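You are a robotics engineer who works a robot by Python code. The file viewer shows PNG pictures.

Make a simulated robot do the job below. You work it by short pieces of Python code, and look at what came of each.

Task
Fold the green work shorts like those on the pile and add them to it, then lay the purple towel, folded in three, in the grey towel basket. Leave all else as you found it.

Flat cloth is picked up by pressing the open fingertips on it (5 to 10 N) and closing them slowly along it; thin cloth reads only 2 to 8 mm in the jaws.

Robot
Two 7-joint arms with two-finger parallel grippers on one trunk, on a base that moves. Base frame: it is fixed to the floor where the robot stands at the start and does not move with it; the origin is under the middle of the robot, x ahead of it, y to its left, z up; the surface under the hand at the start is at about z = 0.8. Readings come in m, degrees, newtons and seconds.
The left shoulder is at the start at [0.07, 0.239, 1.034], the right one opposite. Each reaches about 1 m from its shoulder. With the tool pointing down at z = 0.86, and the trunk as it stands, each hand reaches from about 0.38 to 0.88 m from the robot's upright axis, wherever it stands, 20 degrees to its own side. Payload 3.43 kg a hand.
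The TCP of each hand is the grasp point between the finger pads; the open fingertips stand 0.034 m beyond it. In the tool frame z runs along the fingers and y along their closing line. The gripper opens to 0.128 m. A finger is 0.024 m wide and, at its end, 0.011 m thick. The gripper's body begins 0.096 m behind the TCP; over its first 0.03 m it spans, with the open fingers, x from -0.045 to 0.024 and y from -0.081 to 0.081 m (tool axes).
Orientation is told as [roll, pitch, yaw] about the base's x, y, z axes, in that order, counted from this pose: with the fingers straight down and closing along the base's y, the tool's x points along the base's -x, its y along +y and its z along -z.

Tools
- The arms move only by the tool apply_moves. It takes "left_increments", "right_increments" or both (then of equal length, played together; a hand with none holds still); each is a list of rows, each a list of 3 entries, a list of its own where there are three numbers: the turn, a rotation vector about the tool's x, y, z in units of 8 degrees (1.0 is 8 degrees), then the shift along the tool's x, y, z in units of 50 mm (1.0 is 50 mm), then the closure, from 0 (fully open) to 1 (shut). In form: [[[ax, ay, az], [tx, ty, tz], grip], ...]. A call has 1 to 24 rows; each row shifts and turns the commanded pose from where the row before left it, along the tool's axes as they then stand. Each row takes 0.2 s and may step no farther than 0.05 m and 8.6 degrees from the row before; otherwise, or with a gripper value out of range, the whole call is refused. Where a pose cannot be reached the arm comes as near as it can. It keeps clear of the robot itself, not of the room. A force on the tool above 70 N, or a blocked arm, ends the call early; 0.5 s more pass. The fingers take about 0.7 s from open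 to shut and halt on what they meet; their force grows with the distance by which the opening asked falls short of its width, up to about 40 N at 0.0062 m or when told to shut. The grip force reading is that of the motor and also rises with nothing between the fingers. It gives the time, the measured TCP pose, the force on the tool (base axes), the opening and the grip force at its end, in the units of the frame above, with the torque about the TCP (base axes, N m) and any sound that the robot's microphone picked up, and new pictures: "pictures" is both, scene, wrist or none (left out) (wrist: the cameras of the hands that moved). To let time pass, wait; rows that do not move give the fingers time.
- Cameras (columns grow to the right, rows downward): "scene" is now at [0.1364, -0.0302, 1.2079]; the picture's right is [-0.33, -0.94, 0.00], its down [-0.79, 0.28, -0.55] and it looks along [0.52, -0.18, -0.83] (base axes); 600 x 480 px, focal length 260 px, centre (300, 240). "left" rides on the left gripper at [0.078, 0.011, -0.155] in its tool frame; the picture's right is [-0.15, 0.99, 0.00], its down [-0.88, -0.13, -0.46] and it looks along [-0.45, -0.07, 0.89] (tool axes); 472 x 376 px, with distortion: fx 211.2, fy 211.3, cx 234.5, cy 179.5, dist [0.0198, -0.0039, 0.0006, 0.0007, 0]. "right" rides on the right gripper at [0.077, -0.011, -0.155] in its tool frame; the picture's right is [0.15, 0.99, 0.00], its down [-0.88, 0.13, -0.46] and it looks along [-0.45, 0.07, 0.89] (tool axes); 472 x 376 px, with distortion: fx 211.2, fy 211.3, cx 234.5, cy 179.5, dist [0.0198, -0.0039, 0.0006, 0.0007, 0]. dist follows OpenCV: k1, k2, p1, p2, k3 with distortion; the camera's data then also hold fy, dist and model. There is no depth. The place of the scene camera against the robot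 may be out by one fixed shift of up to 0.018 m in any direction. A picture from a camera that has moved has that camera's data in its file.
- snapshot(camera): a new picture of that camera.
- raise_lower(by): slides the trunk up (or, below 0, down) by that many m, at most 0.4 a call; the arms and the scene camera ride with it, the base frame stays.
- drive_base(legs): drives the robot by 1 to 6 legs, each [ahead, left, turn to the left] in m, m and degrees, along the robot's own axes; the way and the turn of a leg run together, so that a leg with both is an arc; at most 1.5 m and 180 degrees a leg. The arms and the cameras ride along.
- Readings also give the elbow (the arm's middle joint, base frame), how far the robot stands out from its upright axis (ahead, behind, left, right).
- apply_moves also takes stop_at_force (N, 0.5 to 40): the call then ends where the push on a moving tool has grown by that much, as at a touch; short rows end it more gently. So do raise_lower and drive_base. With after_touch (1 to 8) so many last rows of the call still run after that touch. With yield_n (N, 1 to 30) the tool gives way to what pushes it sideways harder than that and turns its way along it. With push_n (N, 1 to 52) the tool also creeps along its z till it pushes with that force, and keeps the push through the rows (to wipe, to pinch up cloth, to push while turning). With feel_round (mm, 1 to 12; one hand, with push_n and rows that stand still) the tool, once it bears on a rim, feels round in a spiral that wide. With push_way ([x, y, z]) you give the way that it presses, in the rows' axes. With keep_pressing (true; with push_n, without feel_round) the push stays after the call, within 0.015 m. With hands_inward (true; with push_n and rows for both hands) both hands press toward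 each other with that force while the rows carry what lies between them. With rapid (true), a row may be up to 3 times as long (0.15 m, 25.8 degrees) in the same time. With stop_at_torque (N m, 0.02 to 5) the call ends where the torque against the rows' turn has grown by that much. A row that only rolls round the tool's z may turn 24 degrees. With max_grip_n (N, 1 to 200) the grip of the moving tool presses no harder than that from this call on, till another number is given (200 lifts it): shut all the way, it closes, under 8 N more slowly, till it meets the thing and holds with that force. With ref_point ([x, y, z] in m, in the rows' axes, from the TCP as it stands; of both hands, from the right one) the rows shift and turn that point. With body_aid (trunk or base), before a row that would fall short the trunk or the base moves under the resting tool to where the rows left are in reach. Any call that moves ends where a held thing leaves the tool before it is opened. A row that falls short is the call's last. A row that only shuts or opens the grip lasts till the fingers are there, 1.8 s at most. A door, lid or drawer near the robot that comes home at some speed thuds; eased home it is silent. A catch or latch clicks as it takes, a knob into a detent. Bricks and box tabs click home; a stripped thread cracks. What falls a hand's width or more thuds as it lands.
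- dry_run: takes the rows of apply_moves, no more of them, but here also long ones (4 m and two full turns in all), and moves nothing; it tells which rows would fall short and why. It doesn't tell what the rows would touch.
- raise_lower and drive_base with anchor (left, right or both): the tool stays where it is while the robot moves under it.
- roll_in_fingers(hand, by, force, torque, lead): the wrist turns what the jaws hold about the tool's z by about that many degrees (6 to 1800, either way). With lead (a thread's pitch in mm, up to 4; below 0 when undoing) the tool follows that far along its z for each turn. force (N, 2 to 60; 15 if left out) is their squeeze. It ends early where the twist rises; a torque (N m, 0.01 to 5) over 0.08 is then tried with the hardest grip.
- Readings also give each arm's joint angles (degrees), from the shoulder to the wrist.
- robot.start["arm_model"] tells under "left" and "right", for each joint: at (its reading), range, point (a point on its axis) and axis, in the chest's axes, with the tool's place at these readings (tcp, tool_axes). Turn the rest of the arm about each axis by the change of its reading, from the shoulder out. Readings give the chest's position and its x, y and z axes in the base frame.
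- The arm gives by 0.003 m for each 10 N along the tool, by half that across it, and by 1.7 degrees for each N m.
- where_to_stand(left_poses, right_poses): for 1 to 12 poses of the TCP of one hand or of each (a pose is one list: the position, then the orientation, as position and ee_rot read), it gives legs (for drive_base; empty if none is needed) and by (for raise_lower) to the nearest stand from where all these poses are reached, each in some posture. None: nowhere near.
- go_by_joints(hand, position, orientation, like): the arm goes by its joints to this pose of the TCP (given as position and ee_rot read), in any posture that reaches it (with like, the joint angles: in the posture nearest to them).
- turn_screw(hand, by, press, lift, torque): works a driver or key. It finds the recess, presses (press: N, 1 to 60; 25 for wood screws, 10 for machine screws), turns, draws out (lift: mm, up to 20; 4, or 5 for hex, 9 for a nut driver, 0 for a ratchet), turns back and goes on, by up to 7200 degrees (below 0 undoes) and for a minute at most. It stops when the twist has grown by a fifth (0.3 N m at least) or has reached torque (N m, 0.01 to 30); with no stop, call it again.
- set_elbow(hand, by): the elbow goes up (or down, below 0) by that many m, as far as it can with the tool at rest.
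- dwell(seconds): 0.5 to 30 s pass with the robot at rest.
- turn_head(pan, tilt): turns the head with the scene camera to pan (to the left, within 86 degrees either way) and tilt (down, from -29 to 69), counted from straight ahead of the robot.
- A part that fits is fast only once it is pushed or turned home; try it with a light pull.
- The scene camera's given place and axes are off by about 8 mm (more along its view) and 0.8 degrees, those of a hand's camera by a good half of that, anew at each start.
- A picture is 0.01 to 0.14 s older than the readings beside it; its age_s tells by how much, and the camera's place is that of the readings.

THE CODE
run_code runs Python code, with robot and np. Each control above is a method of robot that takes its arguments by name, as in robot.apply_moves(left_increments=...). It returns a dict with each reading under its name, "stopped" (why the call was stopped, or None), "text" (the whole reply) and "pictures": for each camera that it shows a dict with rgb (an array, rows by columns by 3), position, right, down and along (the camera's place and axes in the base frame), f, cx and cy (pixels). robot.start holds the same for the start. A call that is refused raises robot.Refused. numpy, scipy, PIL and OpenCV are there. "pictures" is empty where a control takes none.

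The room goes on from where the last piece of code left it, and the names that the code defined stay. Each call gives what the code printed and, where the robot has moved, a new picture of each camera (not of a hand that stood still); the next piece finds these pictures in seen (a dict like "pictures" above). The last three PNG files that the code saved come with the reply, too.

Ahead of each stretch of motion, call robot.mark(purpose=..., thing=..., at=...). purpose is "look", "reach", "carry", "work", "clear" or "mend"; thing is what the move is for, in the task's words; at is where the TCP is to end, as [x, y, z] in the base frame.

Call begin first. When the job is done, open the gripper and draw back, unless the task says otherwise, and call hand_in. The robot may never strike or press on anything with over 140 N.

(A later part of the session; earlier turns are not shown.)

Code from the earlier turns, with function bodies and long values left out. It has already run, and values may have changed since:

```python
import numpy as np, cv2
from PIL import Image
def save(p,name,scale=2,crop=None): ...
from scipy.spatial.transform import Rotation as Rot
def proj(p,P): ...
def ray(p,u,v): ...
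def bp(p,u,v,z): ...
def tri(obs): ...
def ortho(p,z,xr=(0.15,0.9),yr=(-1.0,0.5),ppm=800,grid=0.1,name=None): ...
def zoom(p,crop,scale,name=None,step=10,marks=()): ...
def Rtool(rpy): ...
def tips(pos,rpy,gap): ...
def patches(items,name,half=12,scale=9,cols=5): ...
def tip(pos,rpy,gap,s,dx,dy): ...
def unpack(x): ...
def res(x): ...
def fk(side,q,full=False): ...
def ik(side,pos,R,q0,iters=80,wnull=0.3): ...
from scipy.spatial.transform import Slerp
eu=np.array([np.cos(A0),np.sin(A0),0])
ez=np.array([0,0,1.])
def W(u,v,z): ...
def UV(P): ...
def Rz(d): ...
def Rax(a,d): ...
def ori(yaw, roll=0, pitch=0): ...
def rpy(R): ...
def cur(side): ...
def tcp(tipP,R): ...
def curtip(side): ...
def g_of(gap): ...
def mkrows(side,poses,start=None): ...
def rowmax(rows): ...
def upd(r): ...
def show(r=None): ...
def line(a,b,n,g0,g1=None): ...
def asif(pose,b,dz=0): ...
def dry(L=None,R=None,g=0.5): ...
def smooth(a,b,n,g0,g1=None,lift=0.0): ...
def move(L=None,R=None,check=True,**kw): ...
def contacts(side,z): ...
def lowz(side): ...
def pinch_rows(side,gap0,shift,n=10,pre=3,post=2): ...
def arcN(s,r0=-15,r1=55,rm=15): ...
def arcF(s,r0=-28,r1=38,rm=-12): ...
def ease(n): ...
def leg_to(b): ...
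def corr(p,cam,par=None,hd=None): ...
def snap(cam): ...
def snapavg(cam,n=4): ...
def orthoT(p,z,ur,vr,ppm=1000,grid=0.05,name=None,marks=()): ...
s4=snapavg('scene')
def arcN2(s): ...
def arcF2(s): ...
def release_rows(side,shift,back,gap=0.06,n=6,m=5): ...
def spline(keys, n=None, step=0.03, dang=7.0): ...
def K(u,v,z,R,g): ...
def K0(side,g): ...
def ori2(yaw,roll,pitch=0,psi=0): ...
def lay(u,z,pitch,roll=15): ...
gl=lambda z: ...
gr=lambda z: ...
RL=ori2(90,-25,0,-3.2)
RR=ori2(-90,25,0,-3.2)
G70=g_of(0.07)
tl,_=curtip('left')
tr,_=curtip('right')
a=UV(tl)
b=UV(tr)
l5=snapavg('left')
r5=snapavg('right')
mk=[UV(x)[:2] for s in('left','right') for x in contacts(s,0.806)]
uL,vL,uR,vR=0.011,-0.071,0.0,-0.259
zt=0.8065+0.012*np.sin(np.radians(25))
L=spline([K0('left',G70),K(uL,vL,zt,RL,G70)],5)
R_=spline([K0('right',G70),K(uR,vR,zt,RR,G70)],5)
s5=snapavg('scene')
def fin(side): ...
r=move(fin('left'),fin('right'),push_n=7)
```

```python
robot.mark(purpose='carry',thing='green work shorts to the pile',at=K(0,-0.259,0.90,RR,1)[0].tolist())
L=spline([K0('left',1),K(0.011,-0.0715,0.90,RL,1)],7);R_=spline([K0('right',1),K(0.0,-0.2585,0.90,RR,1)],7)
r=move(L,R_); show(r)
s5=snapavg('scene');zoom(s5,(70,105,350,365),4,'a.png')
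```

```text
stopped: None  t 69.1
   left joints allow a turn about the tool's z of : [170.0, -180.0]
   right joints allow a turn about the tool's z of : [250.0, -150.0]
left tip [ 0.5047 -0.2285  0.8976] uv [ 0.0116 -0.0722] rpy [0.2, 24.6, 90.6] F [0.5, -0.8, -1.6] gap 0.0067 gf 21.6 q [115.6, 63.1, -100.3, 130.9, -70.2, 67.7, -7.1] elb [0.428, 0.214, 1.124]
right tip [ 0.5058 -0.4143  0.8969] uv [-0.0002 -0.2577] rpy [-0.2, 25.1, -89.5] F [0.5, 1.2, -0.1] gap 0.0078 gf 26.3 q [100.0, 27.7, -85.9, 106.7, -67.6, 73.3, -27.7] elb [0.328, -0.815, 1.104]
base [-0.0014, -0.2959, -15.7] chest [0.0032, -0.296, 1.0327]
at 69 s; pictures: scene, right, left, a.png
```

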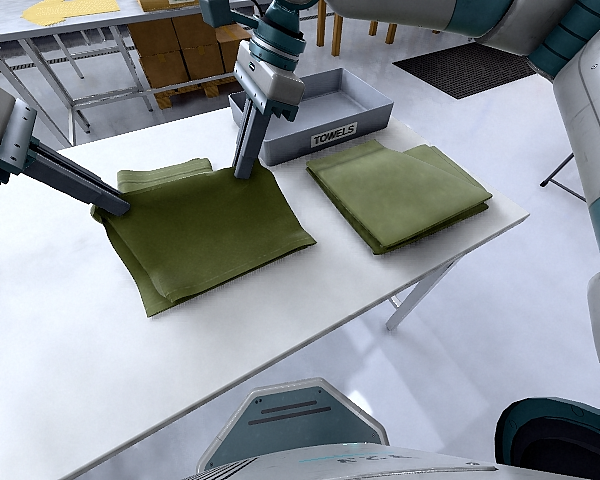

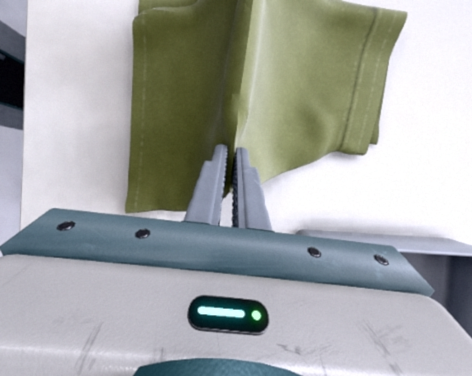

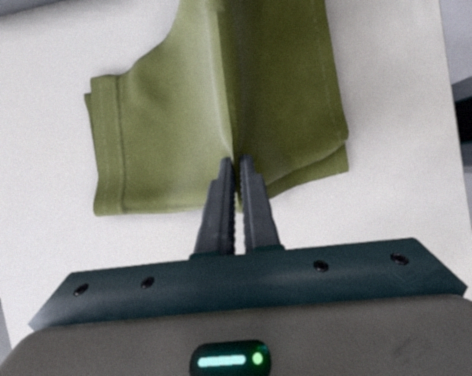

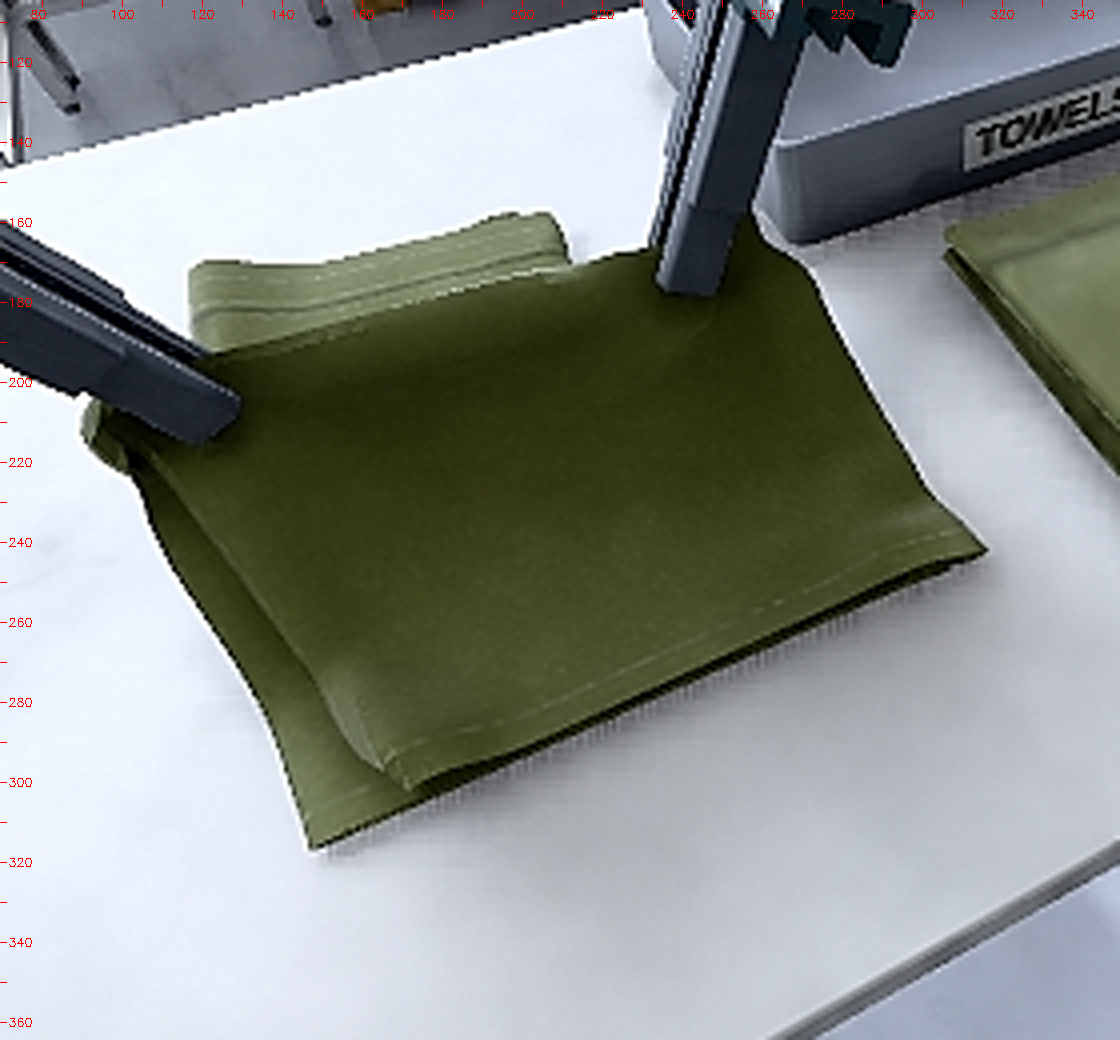

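```python
RL1=ori2(90,-25,12,-3.2);RR1=ori2(-90,25,12,-3.2)
L=spline([K0('left',1),K(0.012,-0.0715,1.0,ori2(90,-25,4,-3.2),1),K(0.03,-0.0725,1.105,RL1,1)],12)
R_=spline([K0('right',1),K(0.001,-0.2585,1.0,ori2(-90,25,4,-3.2),1),K(0.019,-0.2595,1.105,RR1,1)],12)
robot.mark(purpose='carry',thing='green work shorts to the pile',at=R_[-1][0].tolist())
r=move(L,R_); show(r)
s5=snapavg('scene');zoom(s5,(0,0,350,365),3,'a.png')
```

```text
stopped: None  t 72.1
   left joints allow a turn about the tool's z of : [170.0, -200.0]
   right joints allow a turn about the tool's z of : [250.0, -150.0]
left tip [ 0.5222 -0.2268  1.1047] uv [ 0.0292 -0.0718] rpy [-13.2, 24.3, 85.4] F [0.9, -1.0, -2.5] gap 0.0067 gf 21.7 q [133.6, 56.9, -89.9, 117.9, -59.1, 83.5, -8.9] elb [0.407, 0.192, 1.214]
right tip [ 0.5248 -0.4138  1.1047] uv [ 0.0188 -0.2585] rpy [13.2, 24.3, -83.4] F [-0.1, 1.5, -1.8] gap 0.0078 gf 26.3 q [115.8, 25.2, -76.4, 96.0, -60.8, 82.9, -30.8] elb [0.303, -0.791, 1.215]
base [-0.0014, -0.2959, -15.7] chest [0.0032, -0.296, 1.0332]
at 73 s; pictures: scene, right, left, a.png
```

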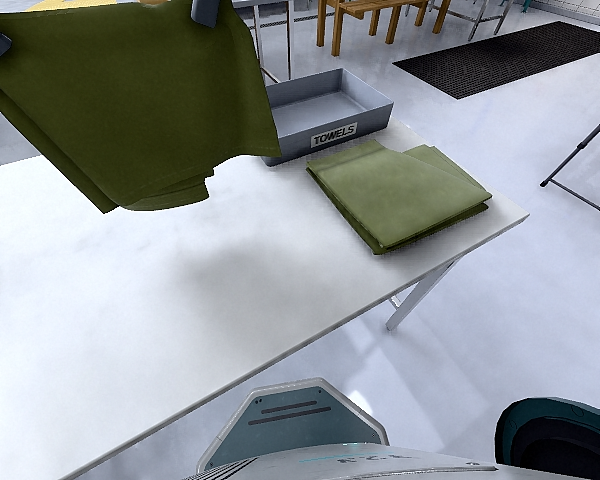

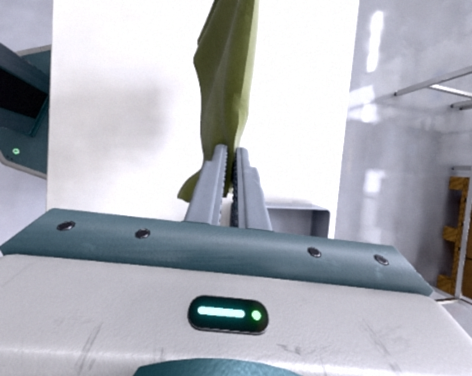

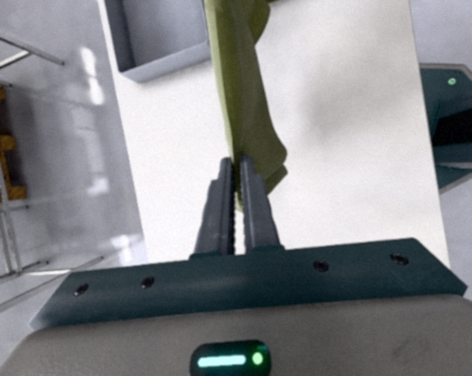

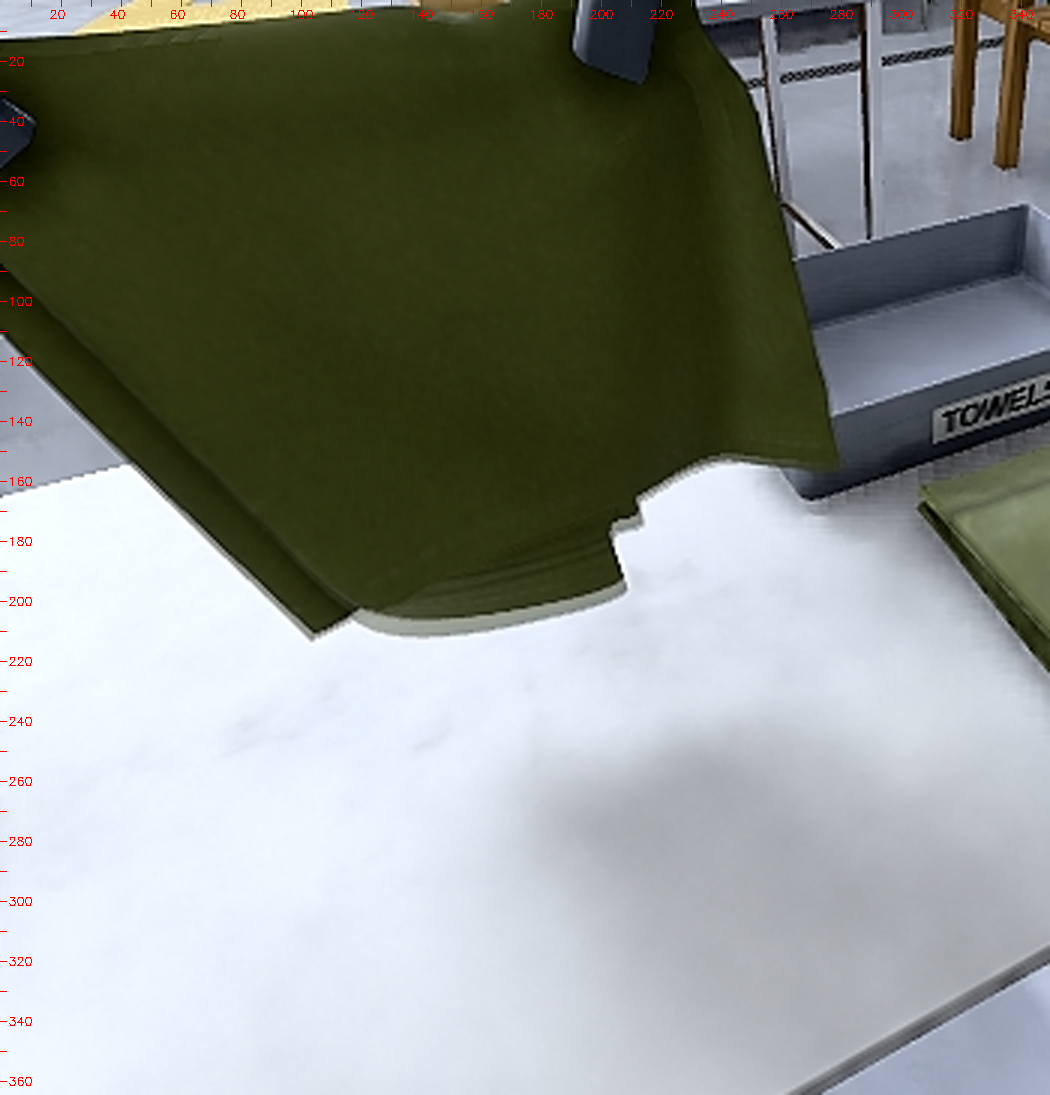

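```python
l5=snapavg('left');r5=snapavg('right')
Image.fromarray(np.hstack([zoom(l5,(190,0,310,230),5),zoom(r5,(160,0,280,230),5)])).save('a.png')
for n,o in [('inner hem',[(s5,104,212),(l5,287.5,178)]),('outer hem',[(s5,279,156),(r5,177.5,197)]),('outer hem l',[(s5,279,156),(l5,270,8)])]:
    X_,e=tri(o);print(n,UV(X_),e)
```

```text
inner hem [-0.0061 -0.0453  0.9092] [array([-1.5,  0.8]), array([-0.6, -1. ])]
outer hem [-0.0248 -0.3255  0.9214] [array([ 0.5, -0.1]), array([ 0.2, -0.4])]
outer hem l [-0.0279 -0.3251  0.9254] [array([ 0.9, -1.1]), array([0.4, 1.6])]
at 76 s; pictures: a.png
```

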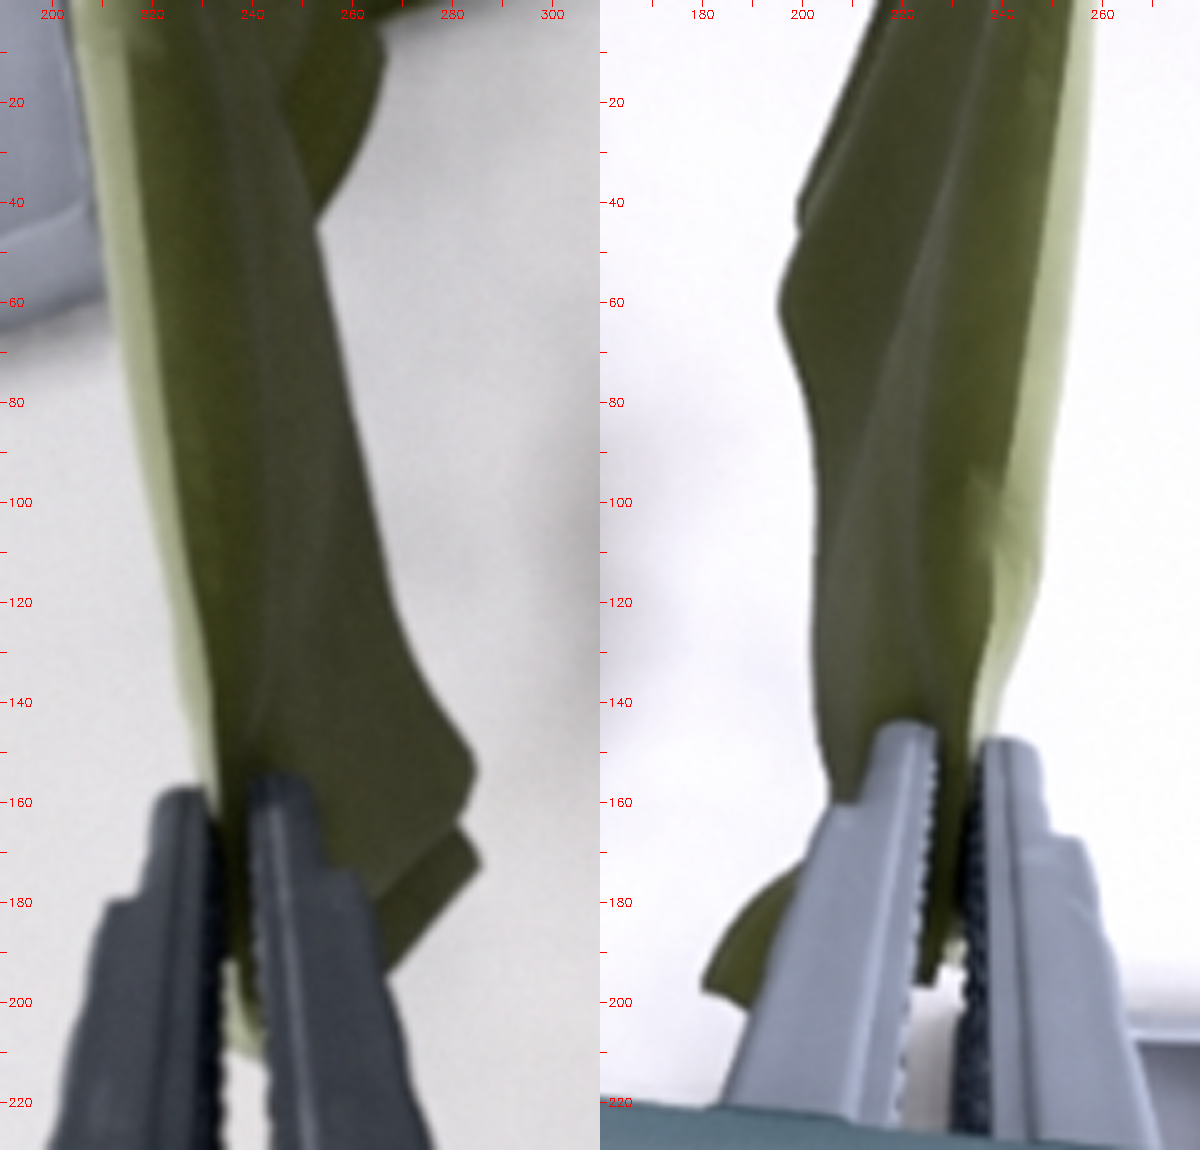

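```python
C=(-0.31,-0.775,4.0)
lg=leg_to(C);print(lg)
robot.mark(purpose='carry',thing='green work shorts to the pile',at=W(0.04,-0.66,1.10).tolist())
r=robot.drive_base(legs=[lg]); show(r)
s6=snapavg('scene');save(s6,'a.png',2)
```

```text
[-0.2594368928658966, -0.5105700494903089, 19.7]
stopped: None  t 79.5
left tip [ 0.1582 -0.5407  1.1048] uv [-0.3557 -0.3596] rpy [-13.3, 24.3, 105.3] F [1.0, -0.5, -1.6] gap 0.0067 gf 21.7 q [133.6, 56.9, -89.9, 117.9, -59.1, 83.5, -9.0] elb [-0.093, -0.186, 1.214]
right tip [ 0.224  -0.7157  1.1052] uv [-0.3022 -0.5388] rpy [13.3, 24.3, -63.4] F [-1.0, 0.1, -0.7] gap 0.0075 gf 25.9 q [115.9, 25.3, -76.4, 96.1, -60.9, 82.9, -30.6] elb [0.145, -1.146, 1.216]
base [-0.3123, -0.7883, 4.1] chest [-0.3061, -0.7834, 1.0333]
at 80 s; pictures: scene, right, left, a.png
```

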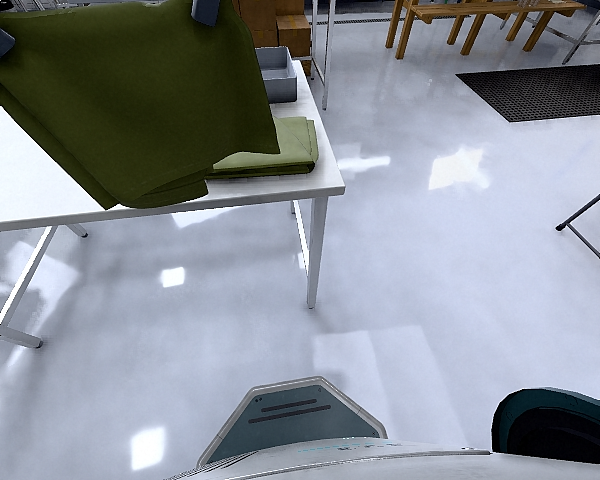

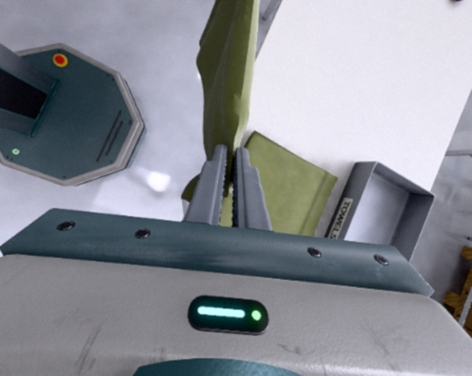

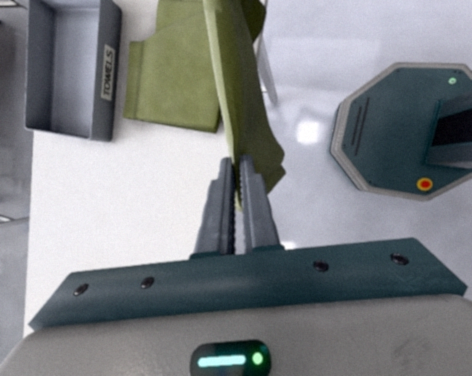

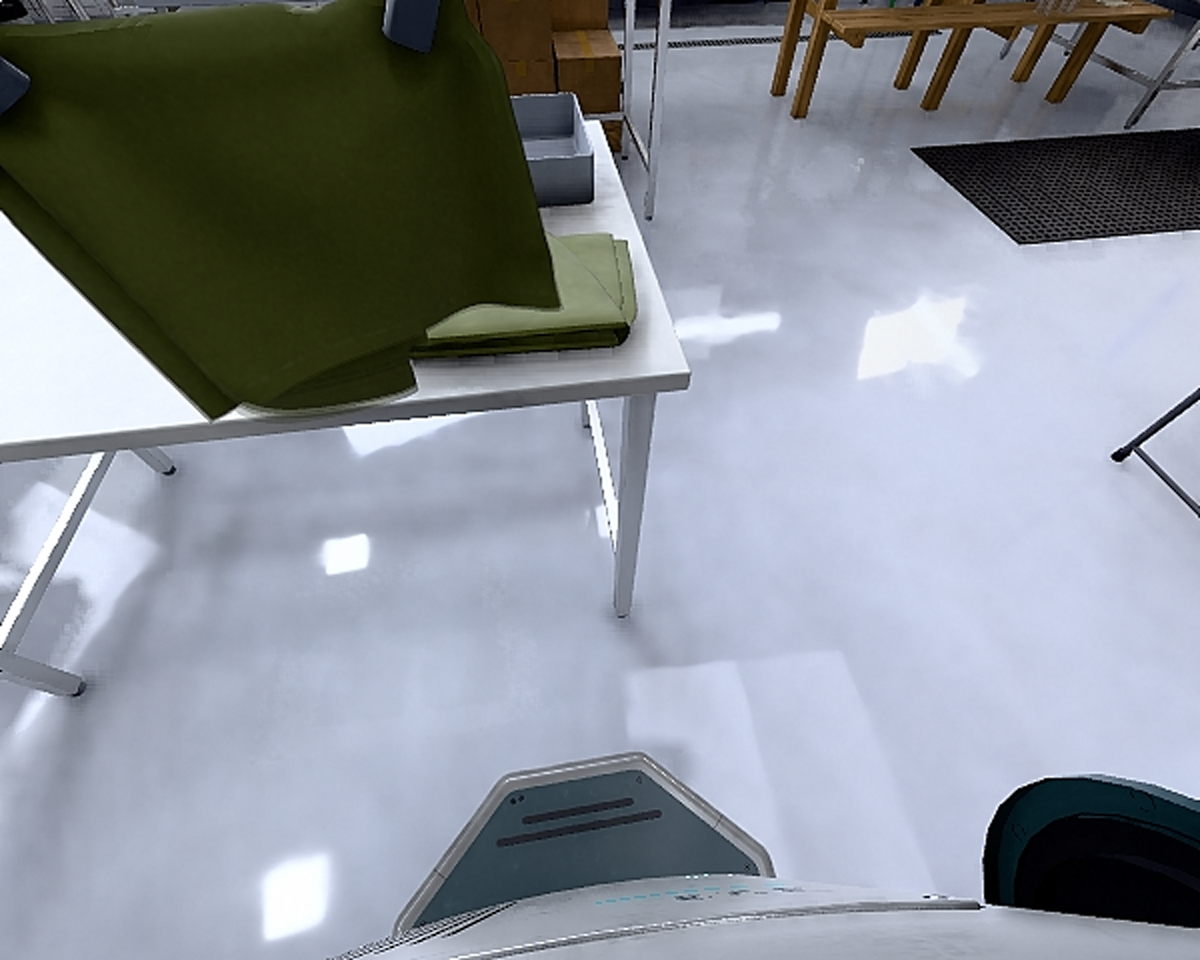

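```python
l6=snapavg('left');r6=snapavg('right')
zoom(s6,(195,105,355,205),7,'a.png')
zoom(l6,(10,0,240,150),5,'b.png')
zoom(r6,(230,115,450,275),5,'c.png')
```

```text
at 83 s; pictures: a.png, b.png, c.png
```

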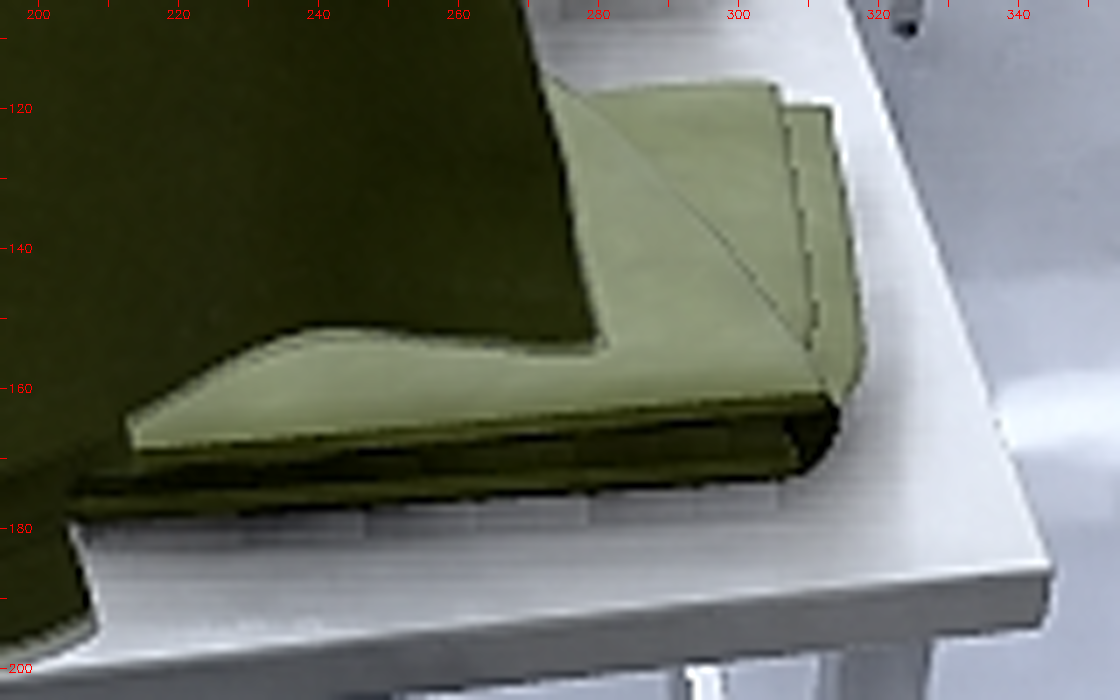

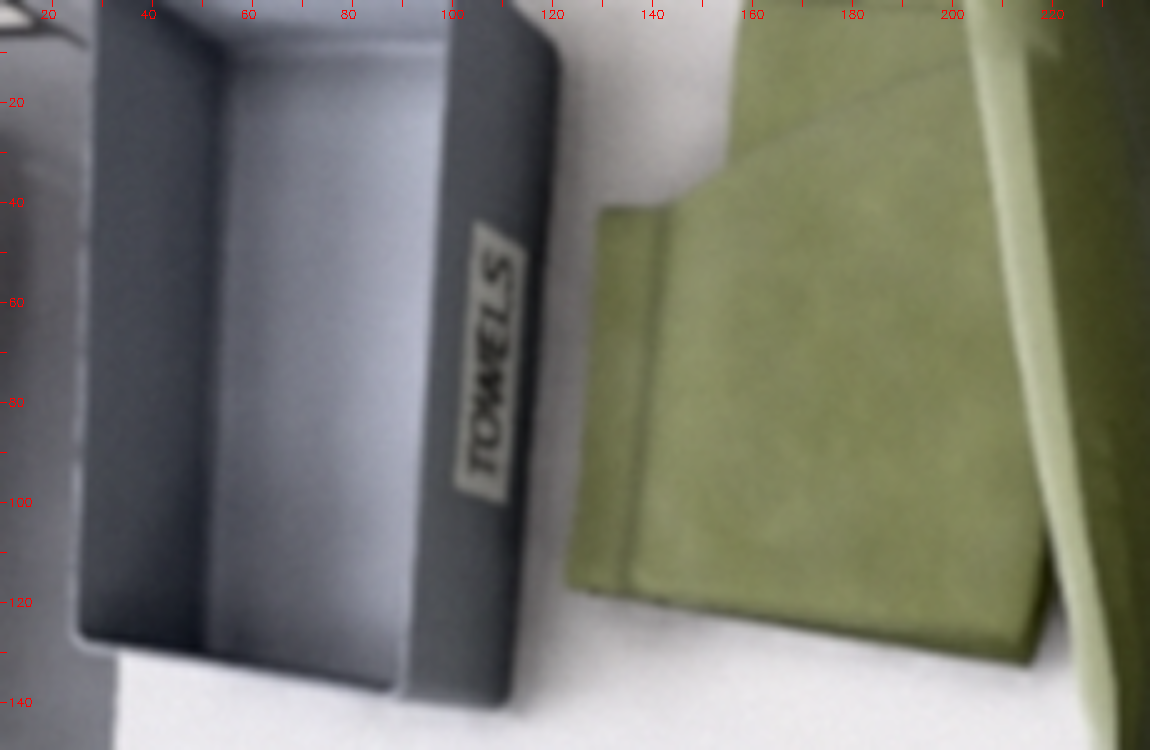

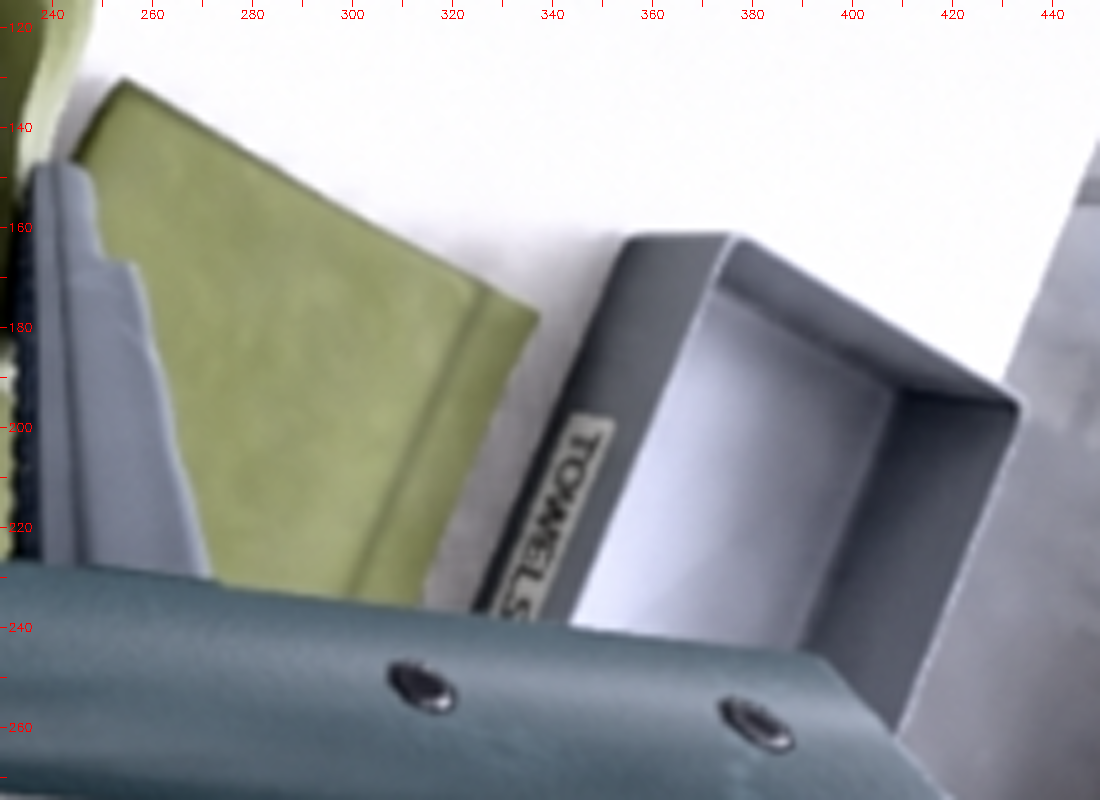

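```python
for n,o in [('pile FL',[(s4,306,162.5),(l6,123,117),(r6,337.5,178)]),('pile FR',[(s4,374,139),(l6,129.5,41)]),
 ('pile NL',[(s4,384,246),(s6,213.5,169)]),('pile NR',[(s4,491,194.5),(s6,313.5,161.5)]),('pile hem',[(s4,425,144),(s6,305.5,116.3)]),
 ('bask rim NL',[(s4,264.5,141),(l6,90.5,139),(r6,376,161.5)]),('bask rim FL',[(s4,228.5,95),(l6,24,128),(r6,434,195)]),
 ('bask rim NR',[(s4,393.5,102),(s6,296,76.5)]),('bask rim FR',[(s4,342,68),(s6,287,46)]),
 ('bask bot NL',[(s4,268,166),(l6,111.5,141),(r6,354.5,161.5)]),('table NR',[(s4,529.5,213),(s6,344.5,185.5)])]:
    X_,e=tri(o);print(n,UV(X_),e)
```

```text
pile FL [ 0.057  -0.4238  0.8194] [array([ 0.1, -1.3]), array([-0.1,  1.3]), array([-1.3,  0.5])]
pile FR [ 0.066  -0.6262  0.8086] [array([-0.2, -0.4]), array([0.5, 0.1])]
pile NL [-0.1891 -0.461   0.7918] [array([ 1.3, -6.9]), array([-2.3,  5.3])]
pile NR [-0.2173 -0.6973  0.8233] [array([-0.1,  0.3]), array([ 0.1, -0.2])]
pile hem [-0.0222 -0.71    0.8193] [array([ 0.1, -0.2]), array([-0. ,  0.2])]
bask rim NL [ 0.1098 -0.3513  0.8648] [array([ 0.9, -0.8]), array([-0.5,  1.8]), array([-1.2,  0.9])]
bask rim FL [ 0.3419 -0.3509  0.8675] [array([ 0.3, -1.8]), array([0.8, 2.2]), array([-1.4,  1. ])]
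bask rim NR [ 0.1054 -0.7024  0.8661] [array([ 0.1, -0.3]), array([-0.1,  0.3])]
bask rim FR [ 0.3403 -0.7043  0.8638] [array([ 0.1, -0.5]), array([-0.1,  0.5])]
bask bot NL [ 0.1078 -0.3522  0.7999] [array([ 1. , -0.9]), array([0. , 2.1]), array([-0.7,  1. ])]
table NR [-0.2796 -0.7563  0.799 ] [array([ 0.1, -0.2]), array([-0.1,  0.2])]
at 83 s; pictures: none, as the robot has not moved
```

```python
VL,VR=-0.469,-0.656
def pair(u,z,pitch,g=1,roll=25,dv=0.0):
    RL=ori2(90,-roll,pitch);RR=ori2(-90,roll,pitch)
    return (tcp(W(u,VL+dv,z),RL),RL,g),(tcp(W(u,VR+dv,z),RR),RR,g)
def rigid_path(endL,n,g=1,lift=0.0):
    # move both hands as one body: left pose interpolated about the midpoint between the tips
    pl,Rl=cur('left');pr,Rr=cur('right');tl,_=curtip('left');tr,_=curtip('right')
    c0=(tl+tr)/2; eL,eR=endL; c1=(eL[0]+0.034*eL[1][:,2]+eR[0]+0.034*eR[1][:,2])/2
    d0=tl-tr; d1=(eL[0]+0.034*eL[1][:,2])-(eR[0]+0.034*eR[1][:,2])
    sL=Slerp([0,1],Rot.from_matrix([Rl,eL[1]]));sR=Slerp([0,1],Rot.from_matrix([Rr,eR[1]]))
    L=[];R_=[]
    for e in ease(n):
        c=c0+(c1-c0)*e+ez*lift*4*e*(1-e); d=d0+(d1-d0)*e; d*=(np.linalg.norm(d0)*(1-e)+np.linalg.norm(d1)*e)/np.linalg.norm(d)
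        a=sL(e).as_matrix();b=sR(e).as_matrix()
        L.append((tcp(c+d/2,a),a,g));R_.append((tcp(c-d/2,b),b,g))
    return L,R_
end=pair(0.05,1.095,40)
L,R_=rigid_path(end,22)
print(rowmax(mkrows('left',L)))
robot.mark(purpose='carry',thing='green work shorts to the pile',at=end[1][0].tolist())
r=move(L,R_); show(r)
robot.dwell(seconds=0.6)
s6=snapavg('scene');l6=snapavg('left');r6=snapavg('right');zoom(s6,(160,0,380,210),5,'a.png')
```

```text
(np.float64(1.845990506574247), np.float64(0.023313489194960176))
stopped: None  t 88.3
   left joints allow a turn about the tool's z of : [100.0, -240.0]
   right joints allow a turn about the tool's z of : [230.0, -110.0]
left tip [ 0.5709 -0.6225  1.0948] uv [ 0.0503 -0.4699] rpy [-42.5, 18.8, 77.5] F [1.4, -0.2, -2.3] gap 0.0067 gf 20.9 q [110.9, 22.8, -89.3, 57.2, -78.6, 61.6, -62.9] elb [0.113, -0.378, 1.179]
right tip [ 0.5843 -0.8089  1.0944] uv [ 0.0507 -0.6568] rpy [42.7, 19.1, -69.3] F [-1.7, -1.6, -1.1] gap 0.0075 gf 25.0 q [107.1, 21.9, -80.7, 57.5, -86.1, 65.4, -61.2] elb [0.176, -1.12, 1.159]
base [-0.3123, -0.7883, 4.1] chest [-0.3039, -0.784, 1.0335]
at 91 s; pictures: scene, right, left, a.png
```

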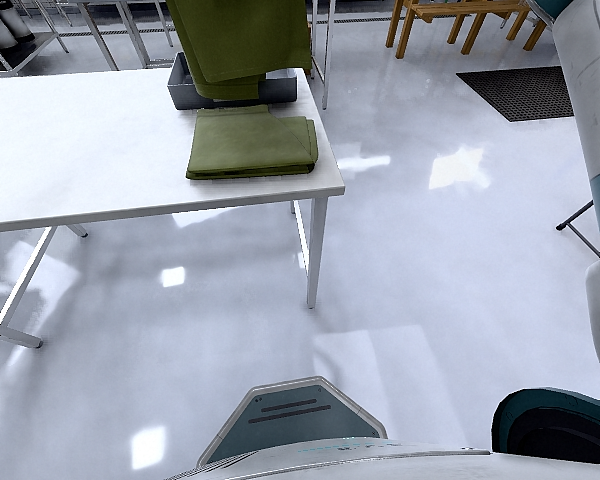

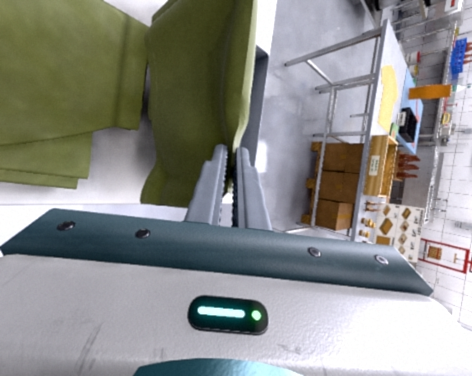

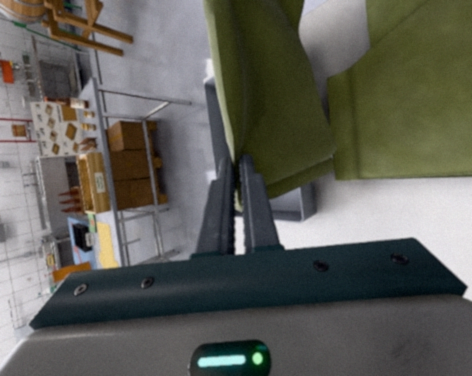

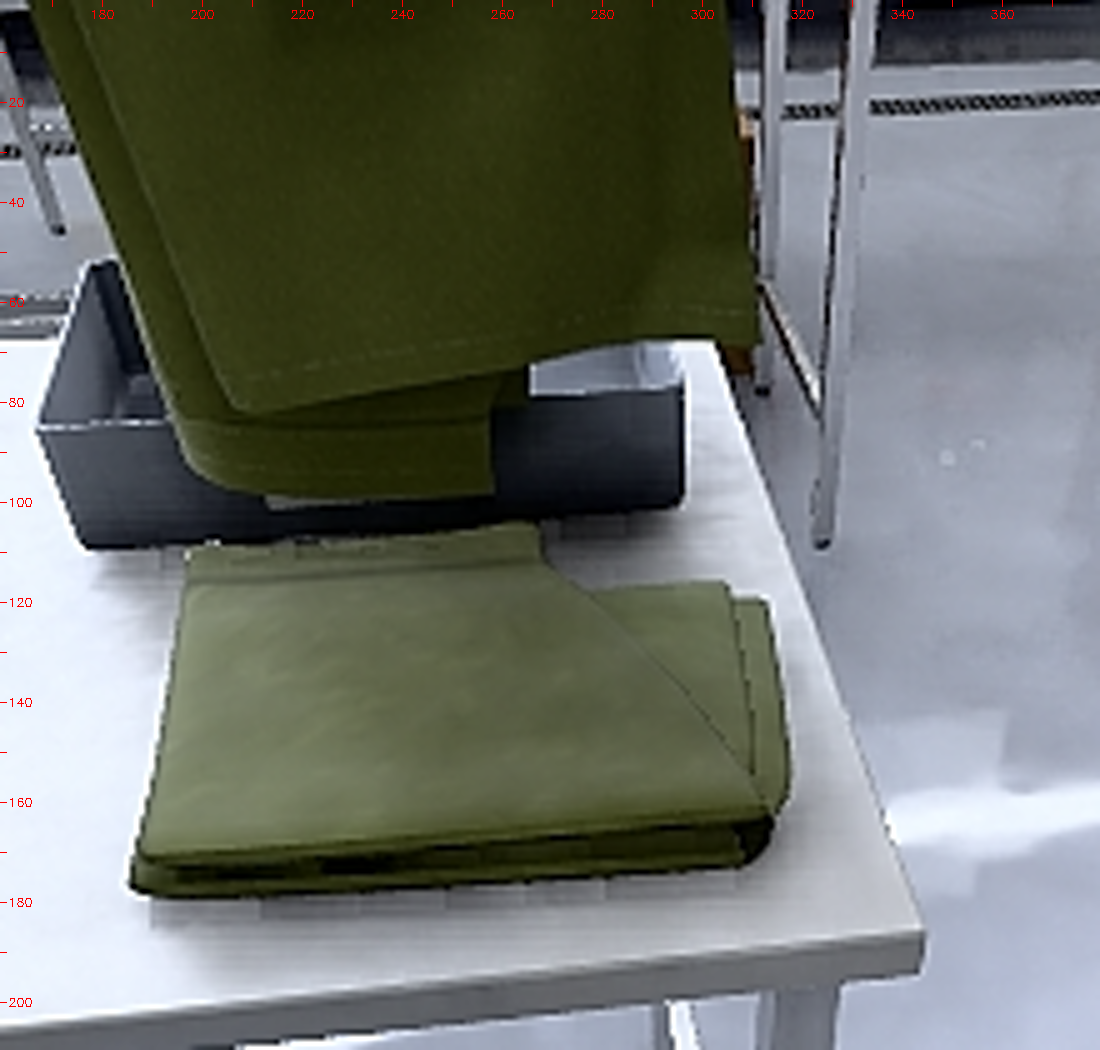

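```python
for n,o in [('inner hem',[(s6,207,82),(l6,333,158)]),('outer hem',[(s6,311,68.5),(r6,140,203)])]:
    X_,e=tri(o);print(n,UV(X_),e)
for u in(0.06,0.08,0.10,0.12):
    for px in((258,99),(200,94)):
        d=ray(s6,*px);t=(u-UV(s6['position'])[0])/(d@eu);print(u,px,UV(s6['position']+t*d))
Image.fromarray(np.hstack([zoom(l6,(190,0,380,230),3),zoom(r6,(100,0,290,230),3)])).save('a.png')
```

```text
inner hem [ 0.0298 -0.4687  0.8983] [array([-0.6,  0.1]), array([-0.3, -0.9])]
outer hem [ 0.0394 -0.7345  0.9098] [array([ 0.5, -0.1]), array([ 0.1, -0.8])]
0.06 (258, 99) [ 0.06   -0.5895  0.8339]
0.06 (200, 94) [ 0.06   -0.4386  0.858 ]
0.08 (258, 99) [ 0.08   -0.5893  0.8243]
0.08 (200, 94) [ 0.08   -0.4343  0.8489]
0.1 (258, 99) [ 0.1    -0.589   0.8146]
0.1 (200, 94) [ 0.1    -0.4301  0.8399]
0.12 (258, 99) [ 0.12   -0.5888  0.805 ]
0.12 (200, 94) [ 0.12   -0.4258  0.8309]
at 91 s; pictures: a.png
```

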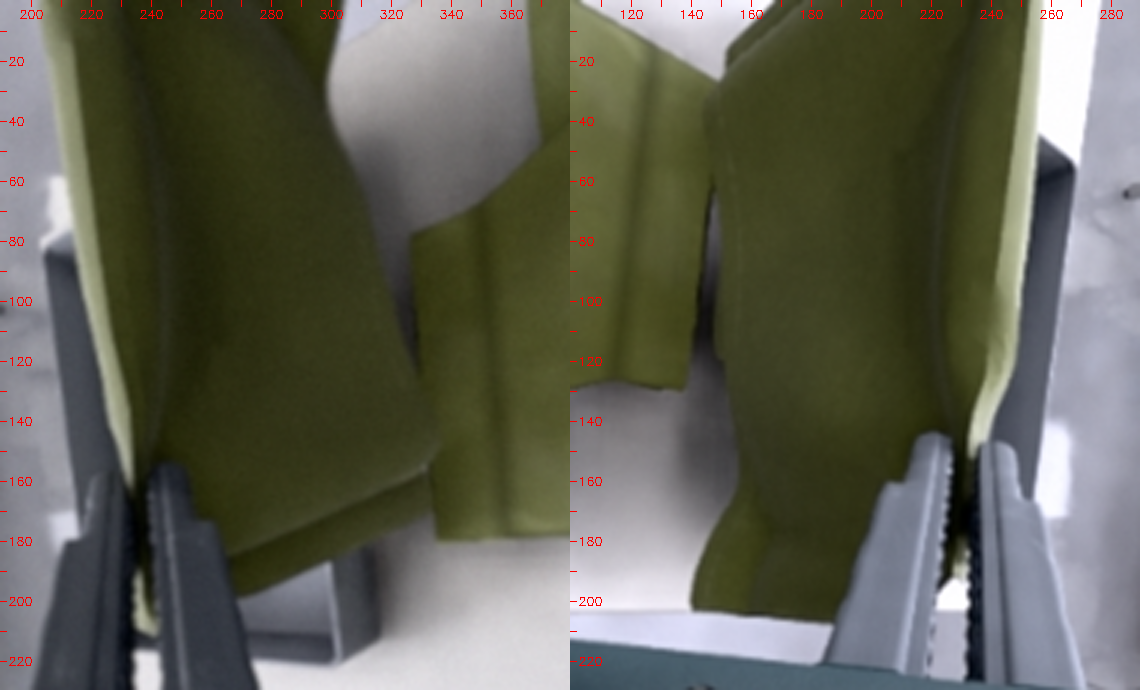

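```python
def pair_path(keys,n,dv=0.008):
    L=[K0('left',1)]+[pair(*k,dv=dv)[0] for k in keys];R_=[K0('right',1)]+[pair(*k,dv=dv)[1] for k in keys]
    return spline(L,n),spline(R_,n)
L,R_=pair_path([(0.04,1.072,42),(0.024,1.044,45),(0.004,1.018,48),(-0.05,0.995,52)],14)
robot.mark(purpose='carry',thing='green work shorts onto the pile',at=pair(-0.195,0.842,70)[1][0].tolist())
r=move(L,R_); show(r)
s6=snapavg('scene');l6=snapavg('left');r6=snapavg('right');zoom(s6,(160,0,380,210),5,'a.png')
Image.fromarray(np.hstack([zoom(l6,(190,0,380,250),3),zoom(r6,(100,0,290,250),3)])).save('b.png')
```

```text
stopped: None  t 93.9
   left joints allow a turn about the tool's z of : [180.0, -260.0]
   right joints allow a turn about the tool's z of : [260.0, -190.0]
left tip [ 0.4704 -0.6204  0.9944] uv [-0.0499 -0.4609] rpy [-55.0, 15.4, 73.6] F [1.4, 0.5, -1.9] gap 0.0064 gf 20.3 q [107.0, 41.6, -96.9, 102.6, -112.4, 44.6, -27.3] elb [0.051, -0.257, 1.13]
right tip [ 0.4824 -0.8061  0.9954] uv [-0.0507 -0.6469] rpy [54.6, 14.9, -66.2] F [-2.1, -2.6, -0.7] gap 0.0075 gf 25.3 q [100.6, 38.4, -87.1, 102.6, -116.6, 53.0, -26.5] elb [0.144, -1.232, 1.101]
base [-0.3123, -0.7883, 4.1] chest [-0.3049, -0.7838, 1.0332]
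at 94 s; pictures: scene, right, left, a.png, b.png
```

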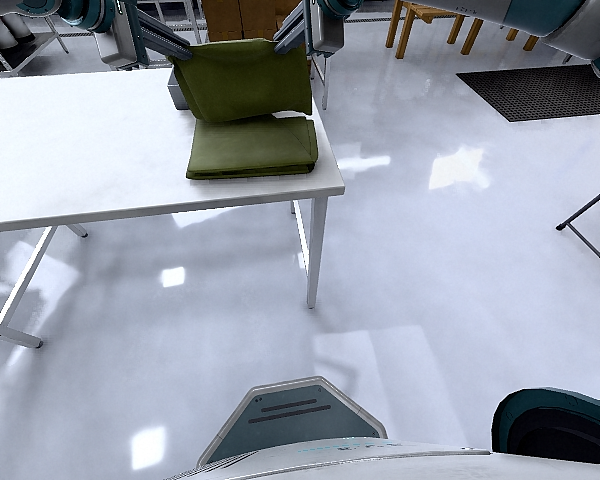

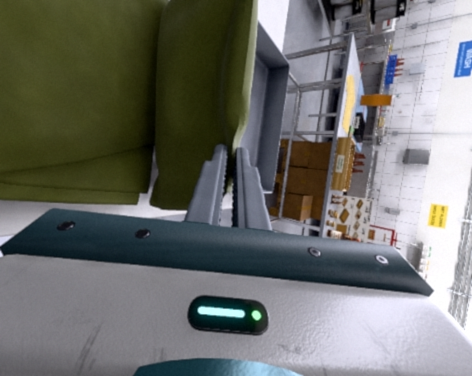

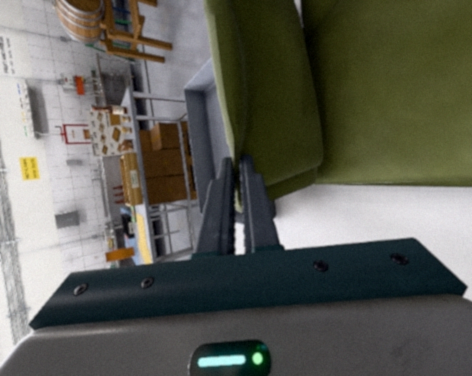

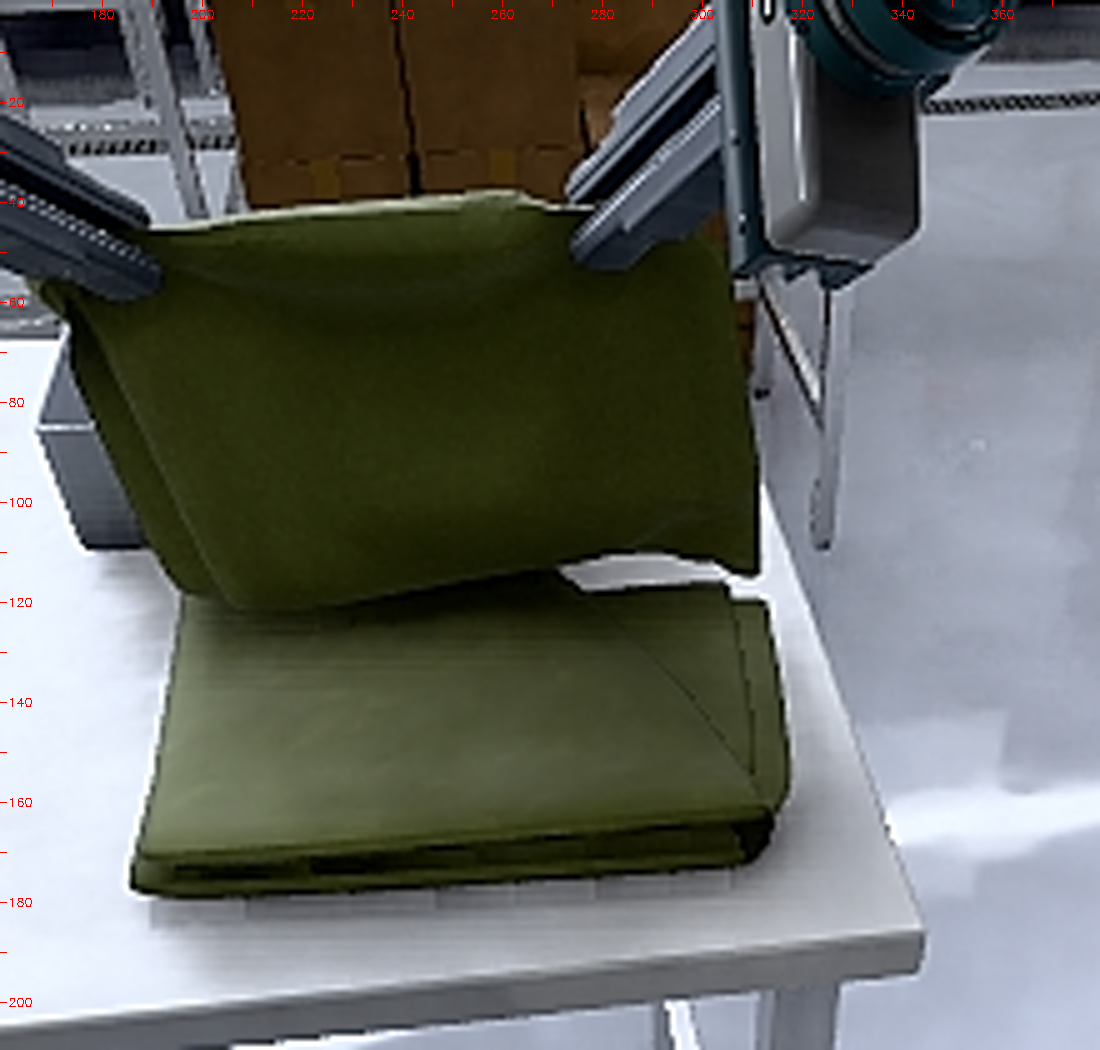

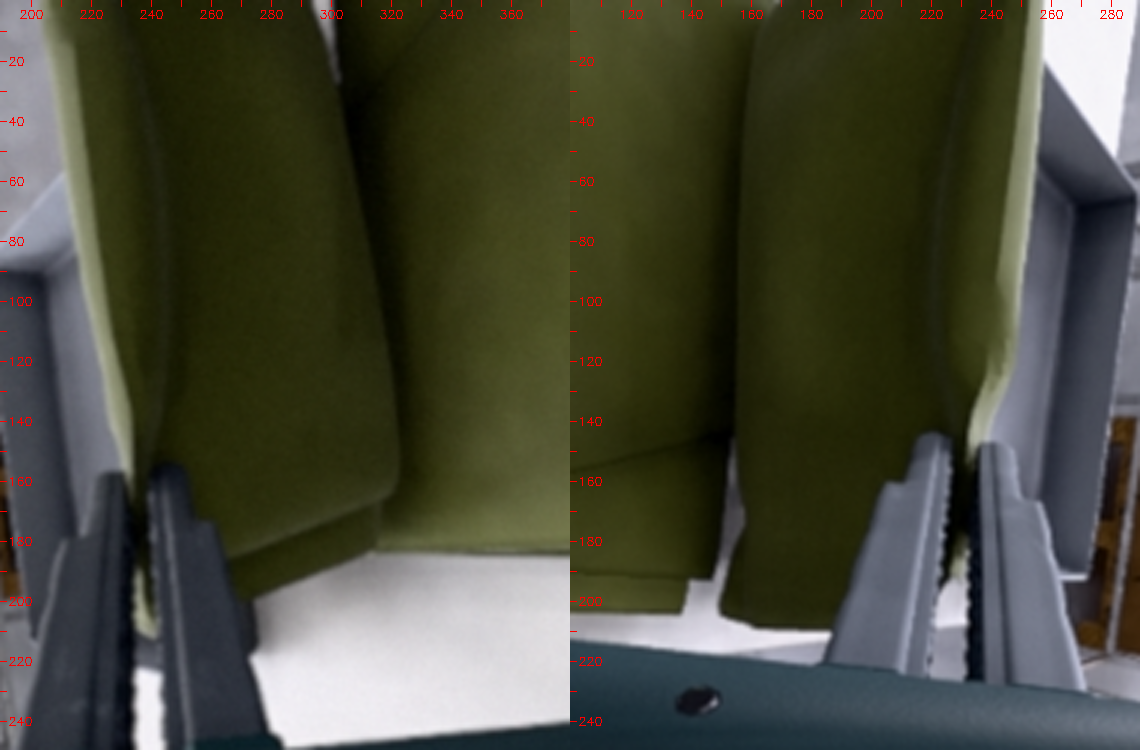

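```python
L,R_=pair_path([(-0.095,0.962,57),(-0.14,0.918,62),(-0.178,0.873,67),(-0.194,0.845,70)],14)
r=move(L,R_); show(r)
s6=snapavg('scene');l6=snapavg('left');r6=snapavg('right');zoom(s6,(140,40,360,230),5,'a.png')
```

```text
stopped: None  t 98.1
   left joints allow a turn about the tool's z of : [130.0, -150.0]
   right joints allow a turn about the tool's z of : [100.0, -120.0]
left tip [ 0.3267 -0.6299  0.8462] uv [-0.1939 -0.4603] rpy [-71.9, 8.2, 70.0] F [3.0, -2.0, 1.0] gap 0.0064 gf 20.5 q [37.2, 40.4, -43.3, 135.7, -163.6, 64.6, -38.0] elb [-0.052, -0.264, 0.776]
right tip [ 0.3398 -0.8176  0.8458] uv [-0.1938 -0.6486] rpy [72.3, 8.5, -61.8] F [-0.8, 0.3, 4.8] gap 0.0072 gf 24.5 q [29.1, 26.7, -31.9, 135.4, -163.6, 71.4, -52.8] elb [0.004, -1.179, 0.706]
base [-0.3123, -0.7883, 4.1] chest [-0.3066, -0.7838, 1.0332]
at 98 s; pictures: scene, right, left, a.png
```

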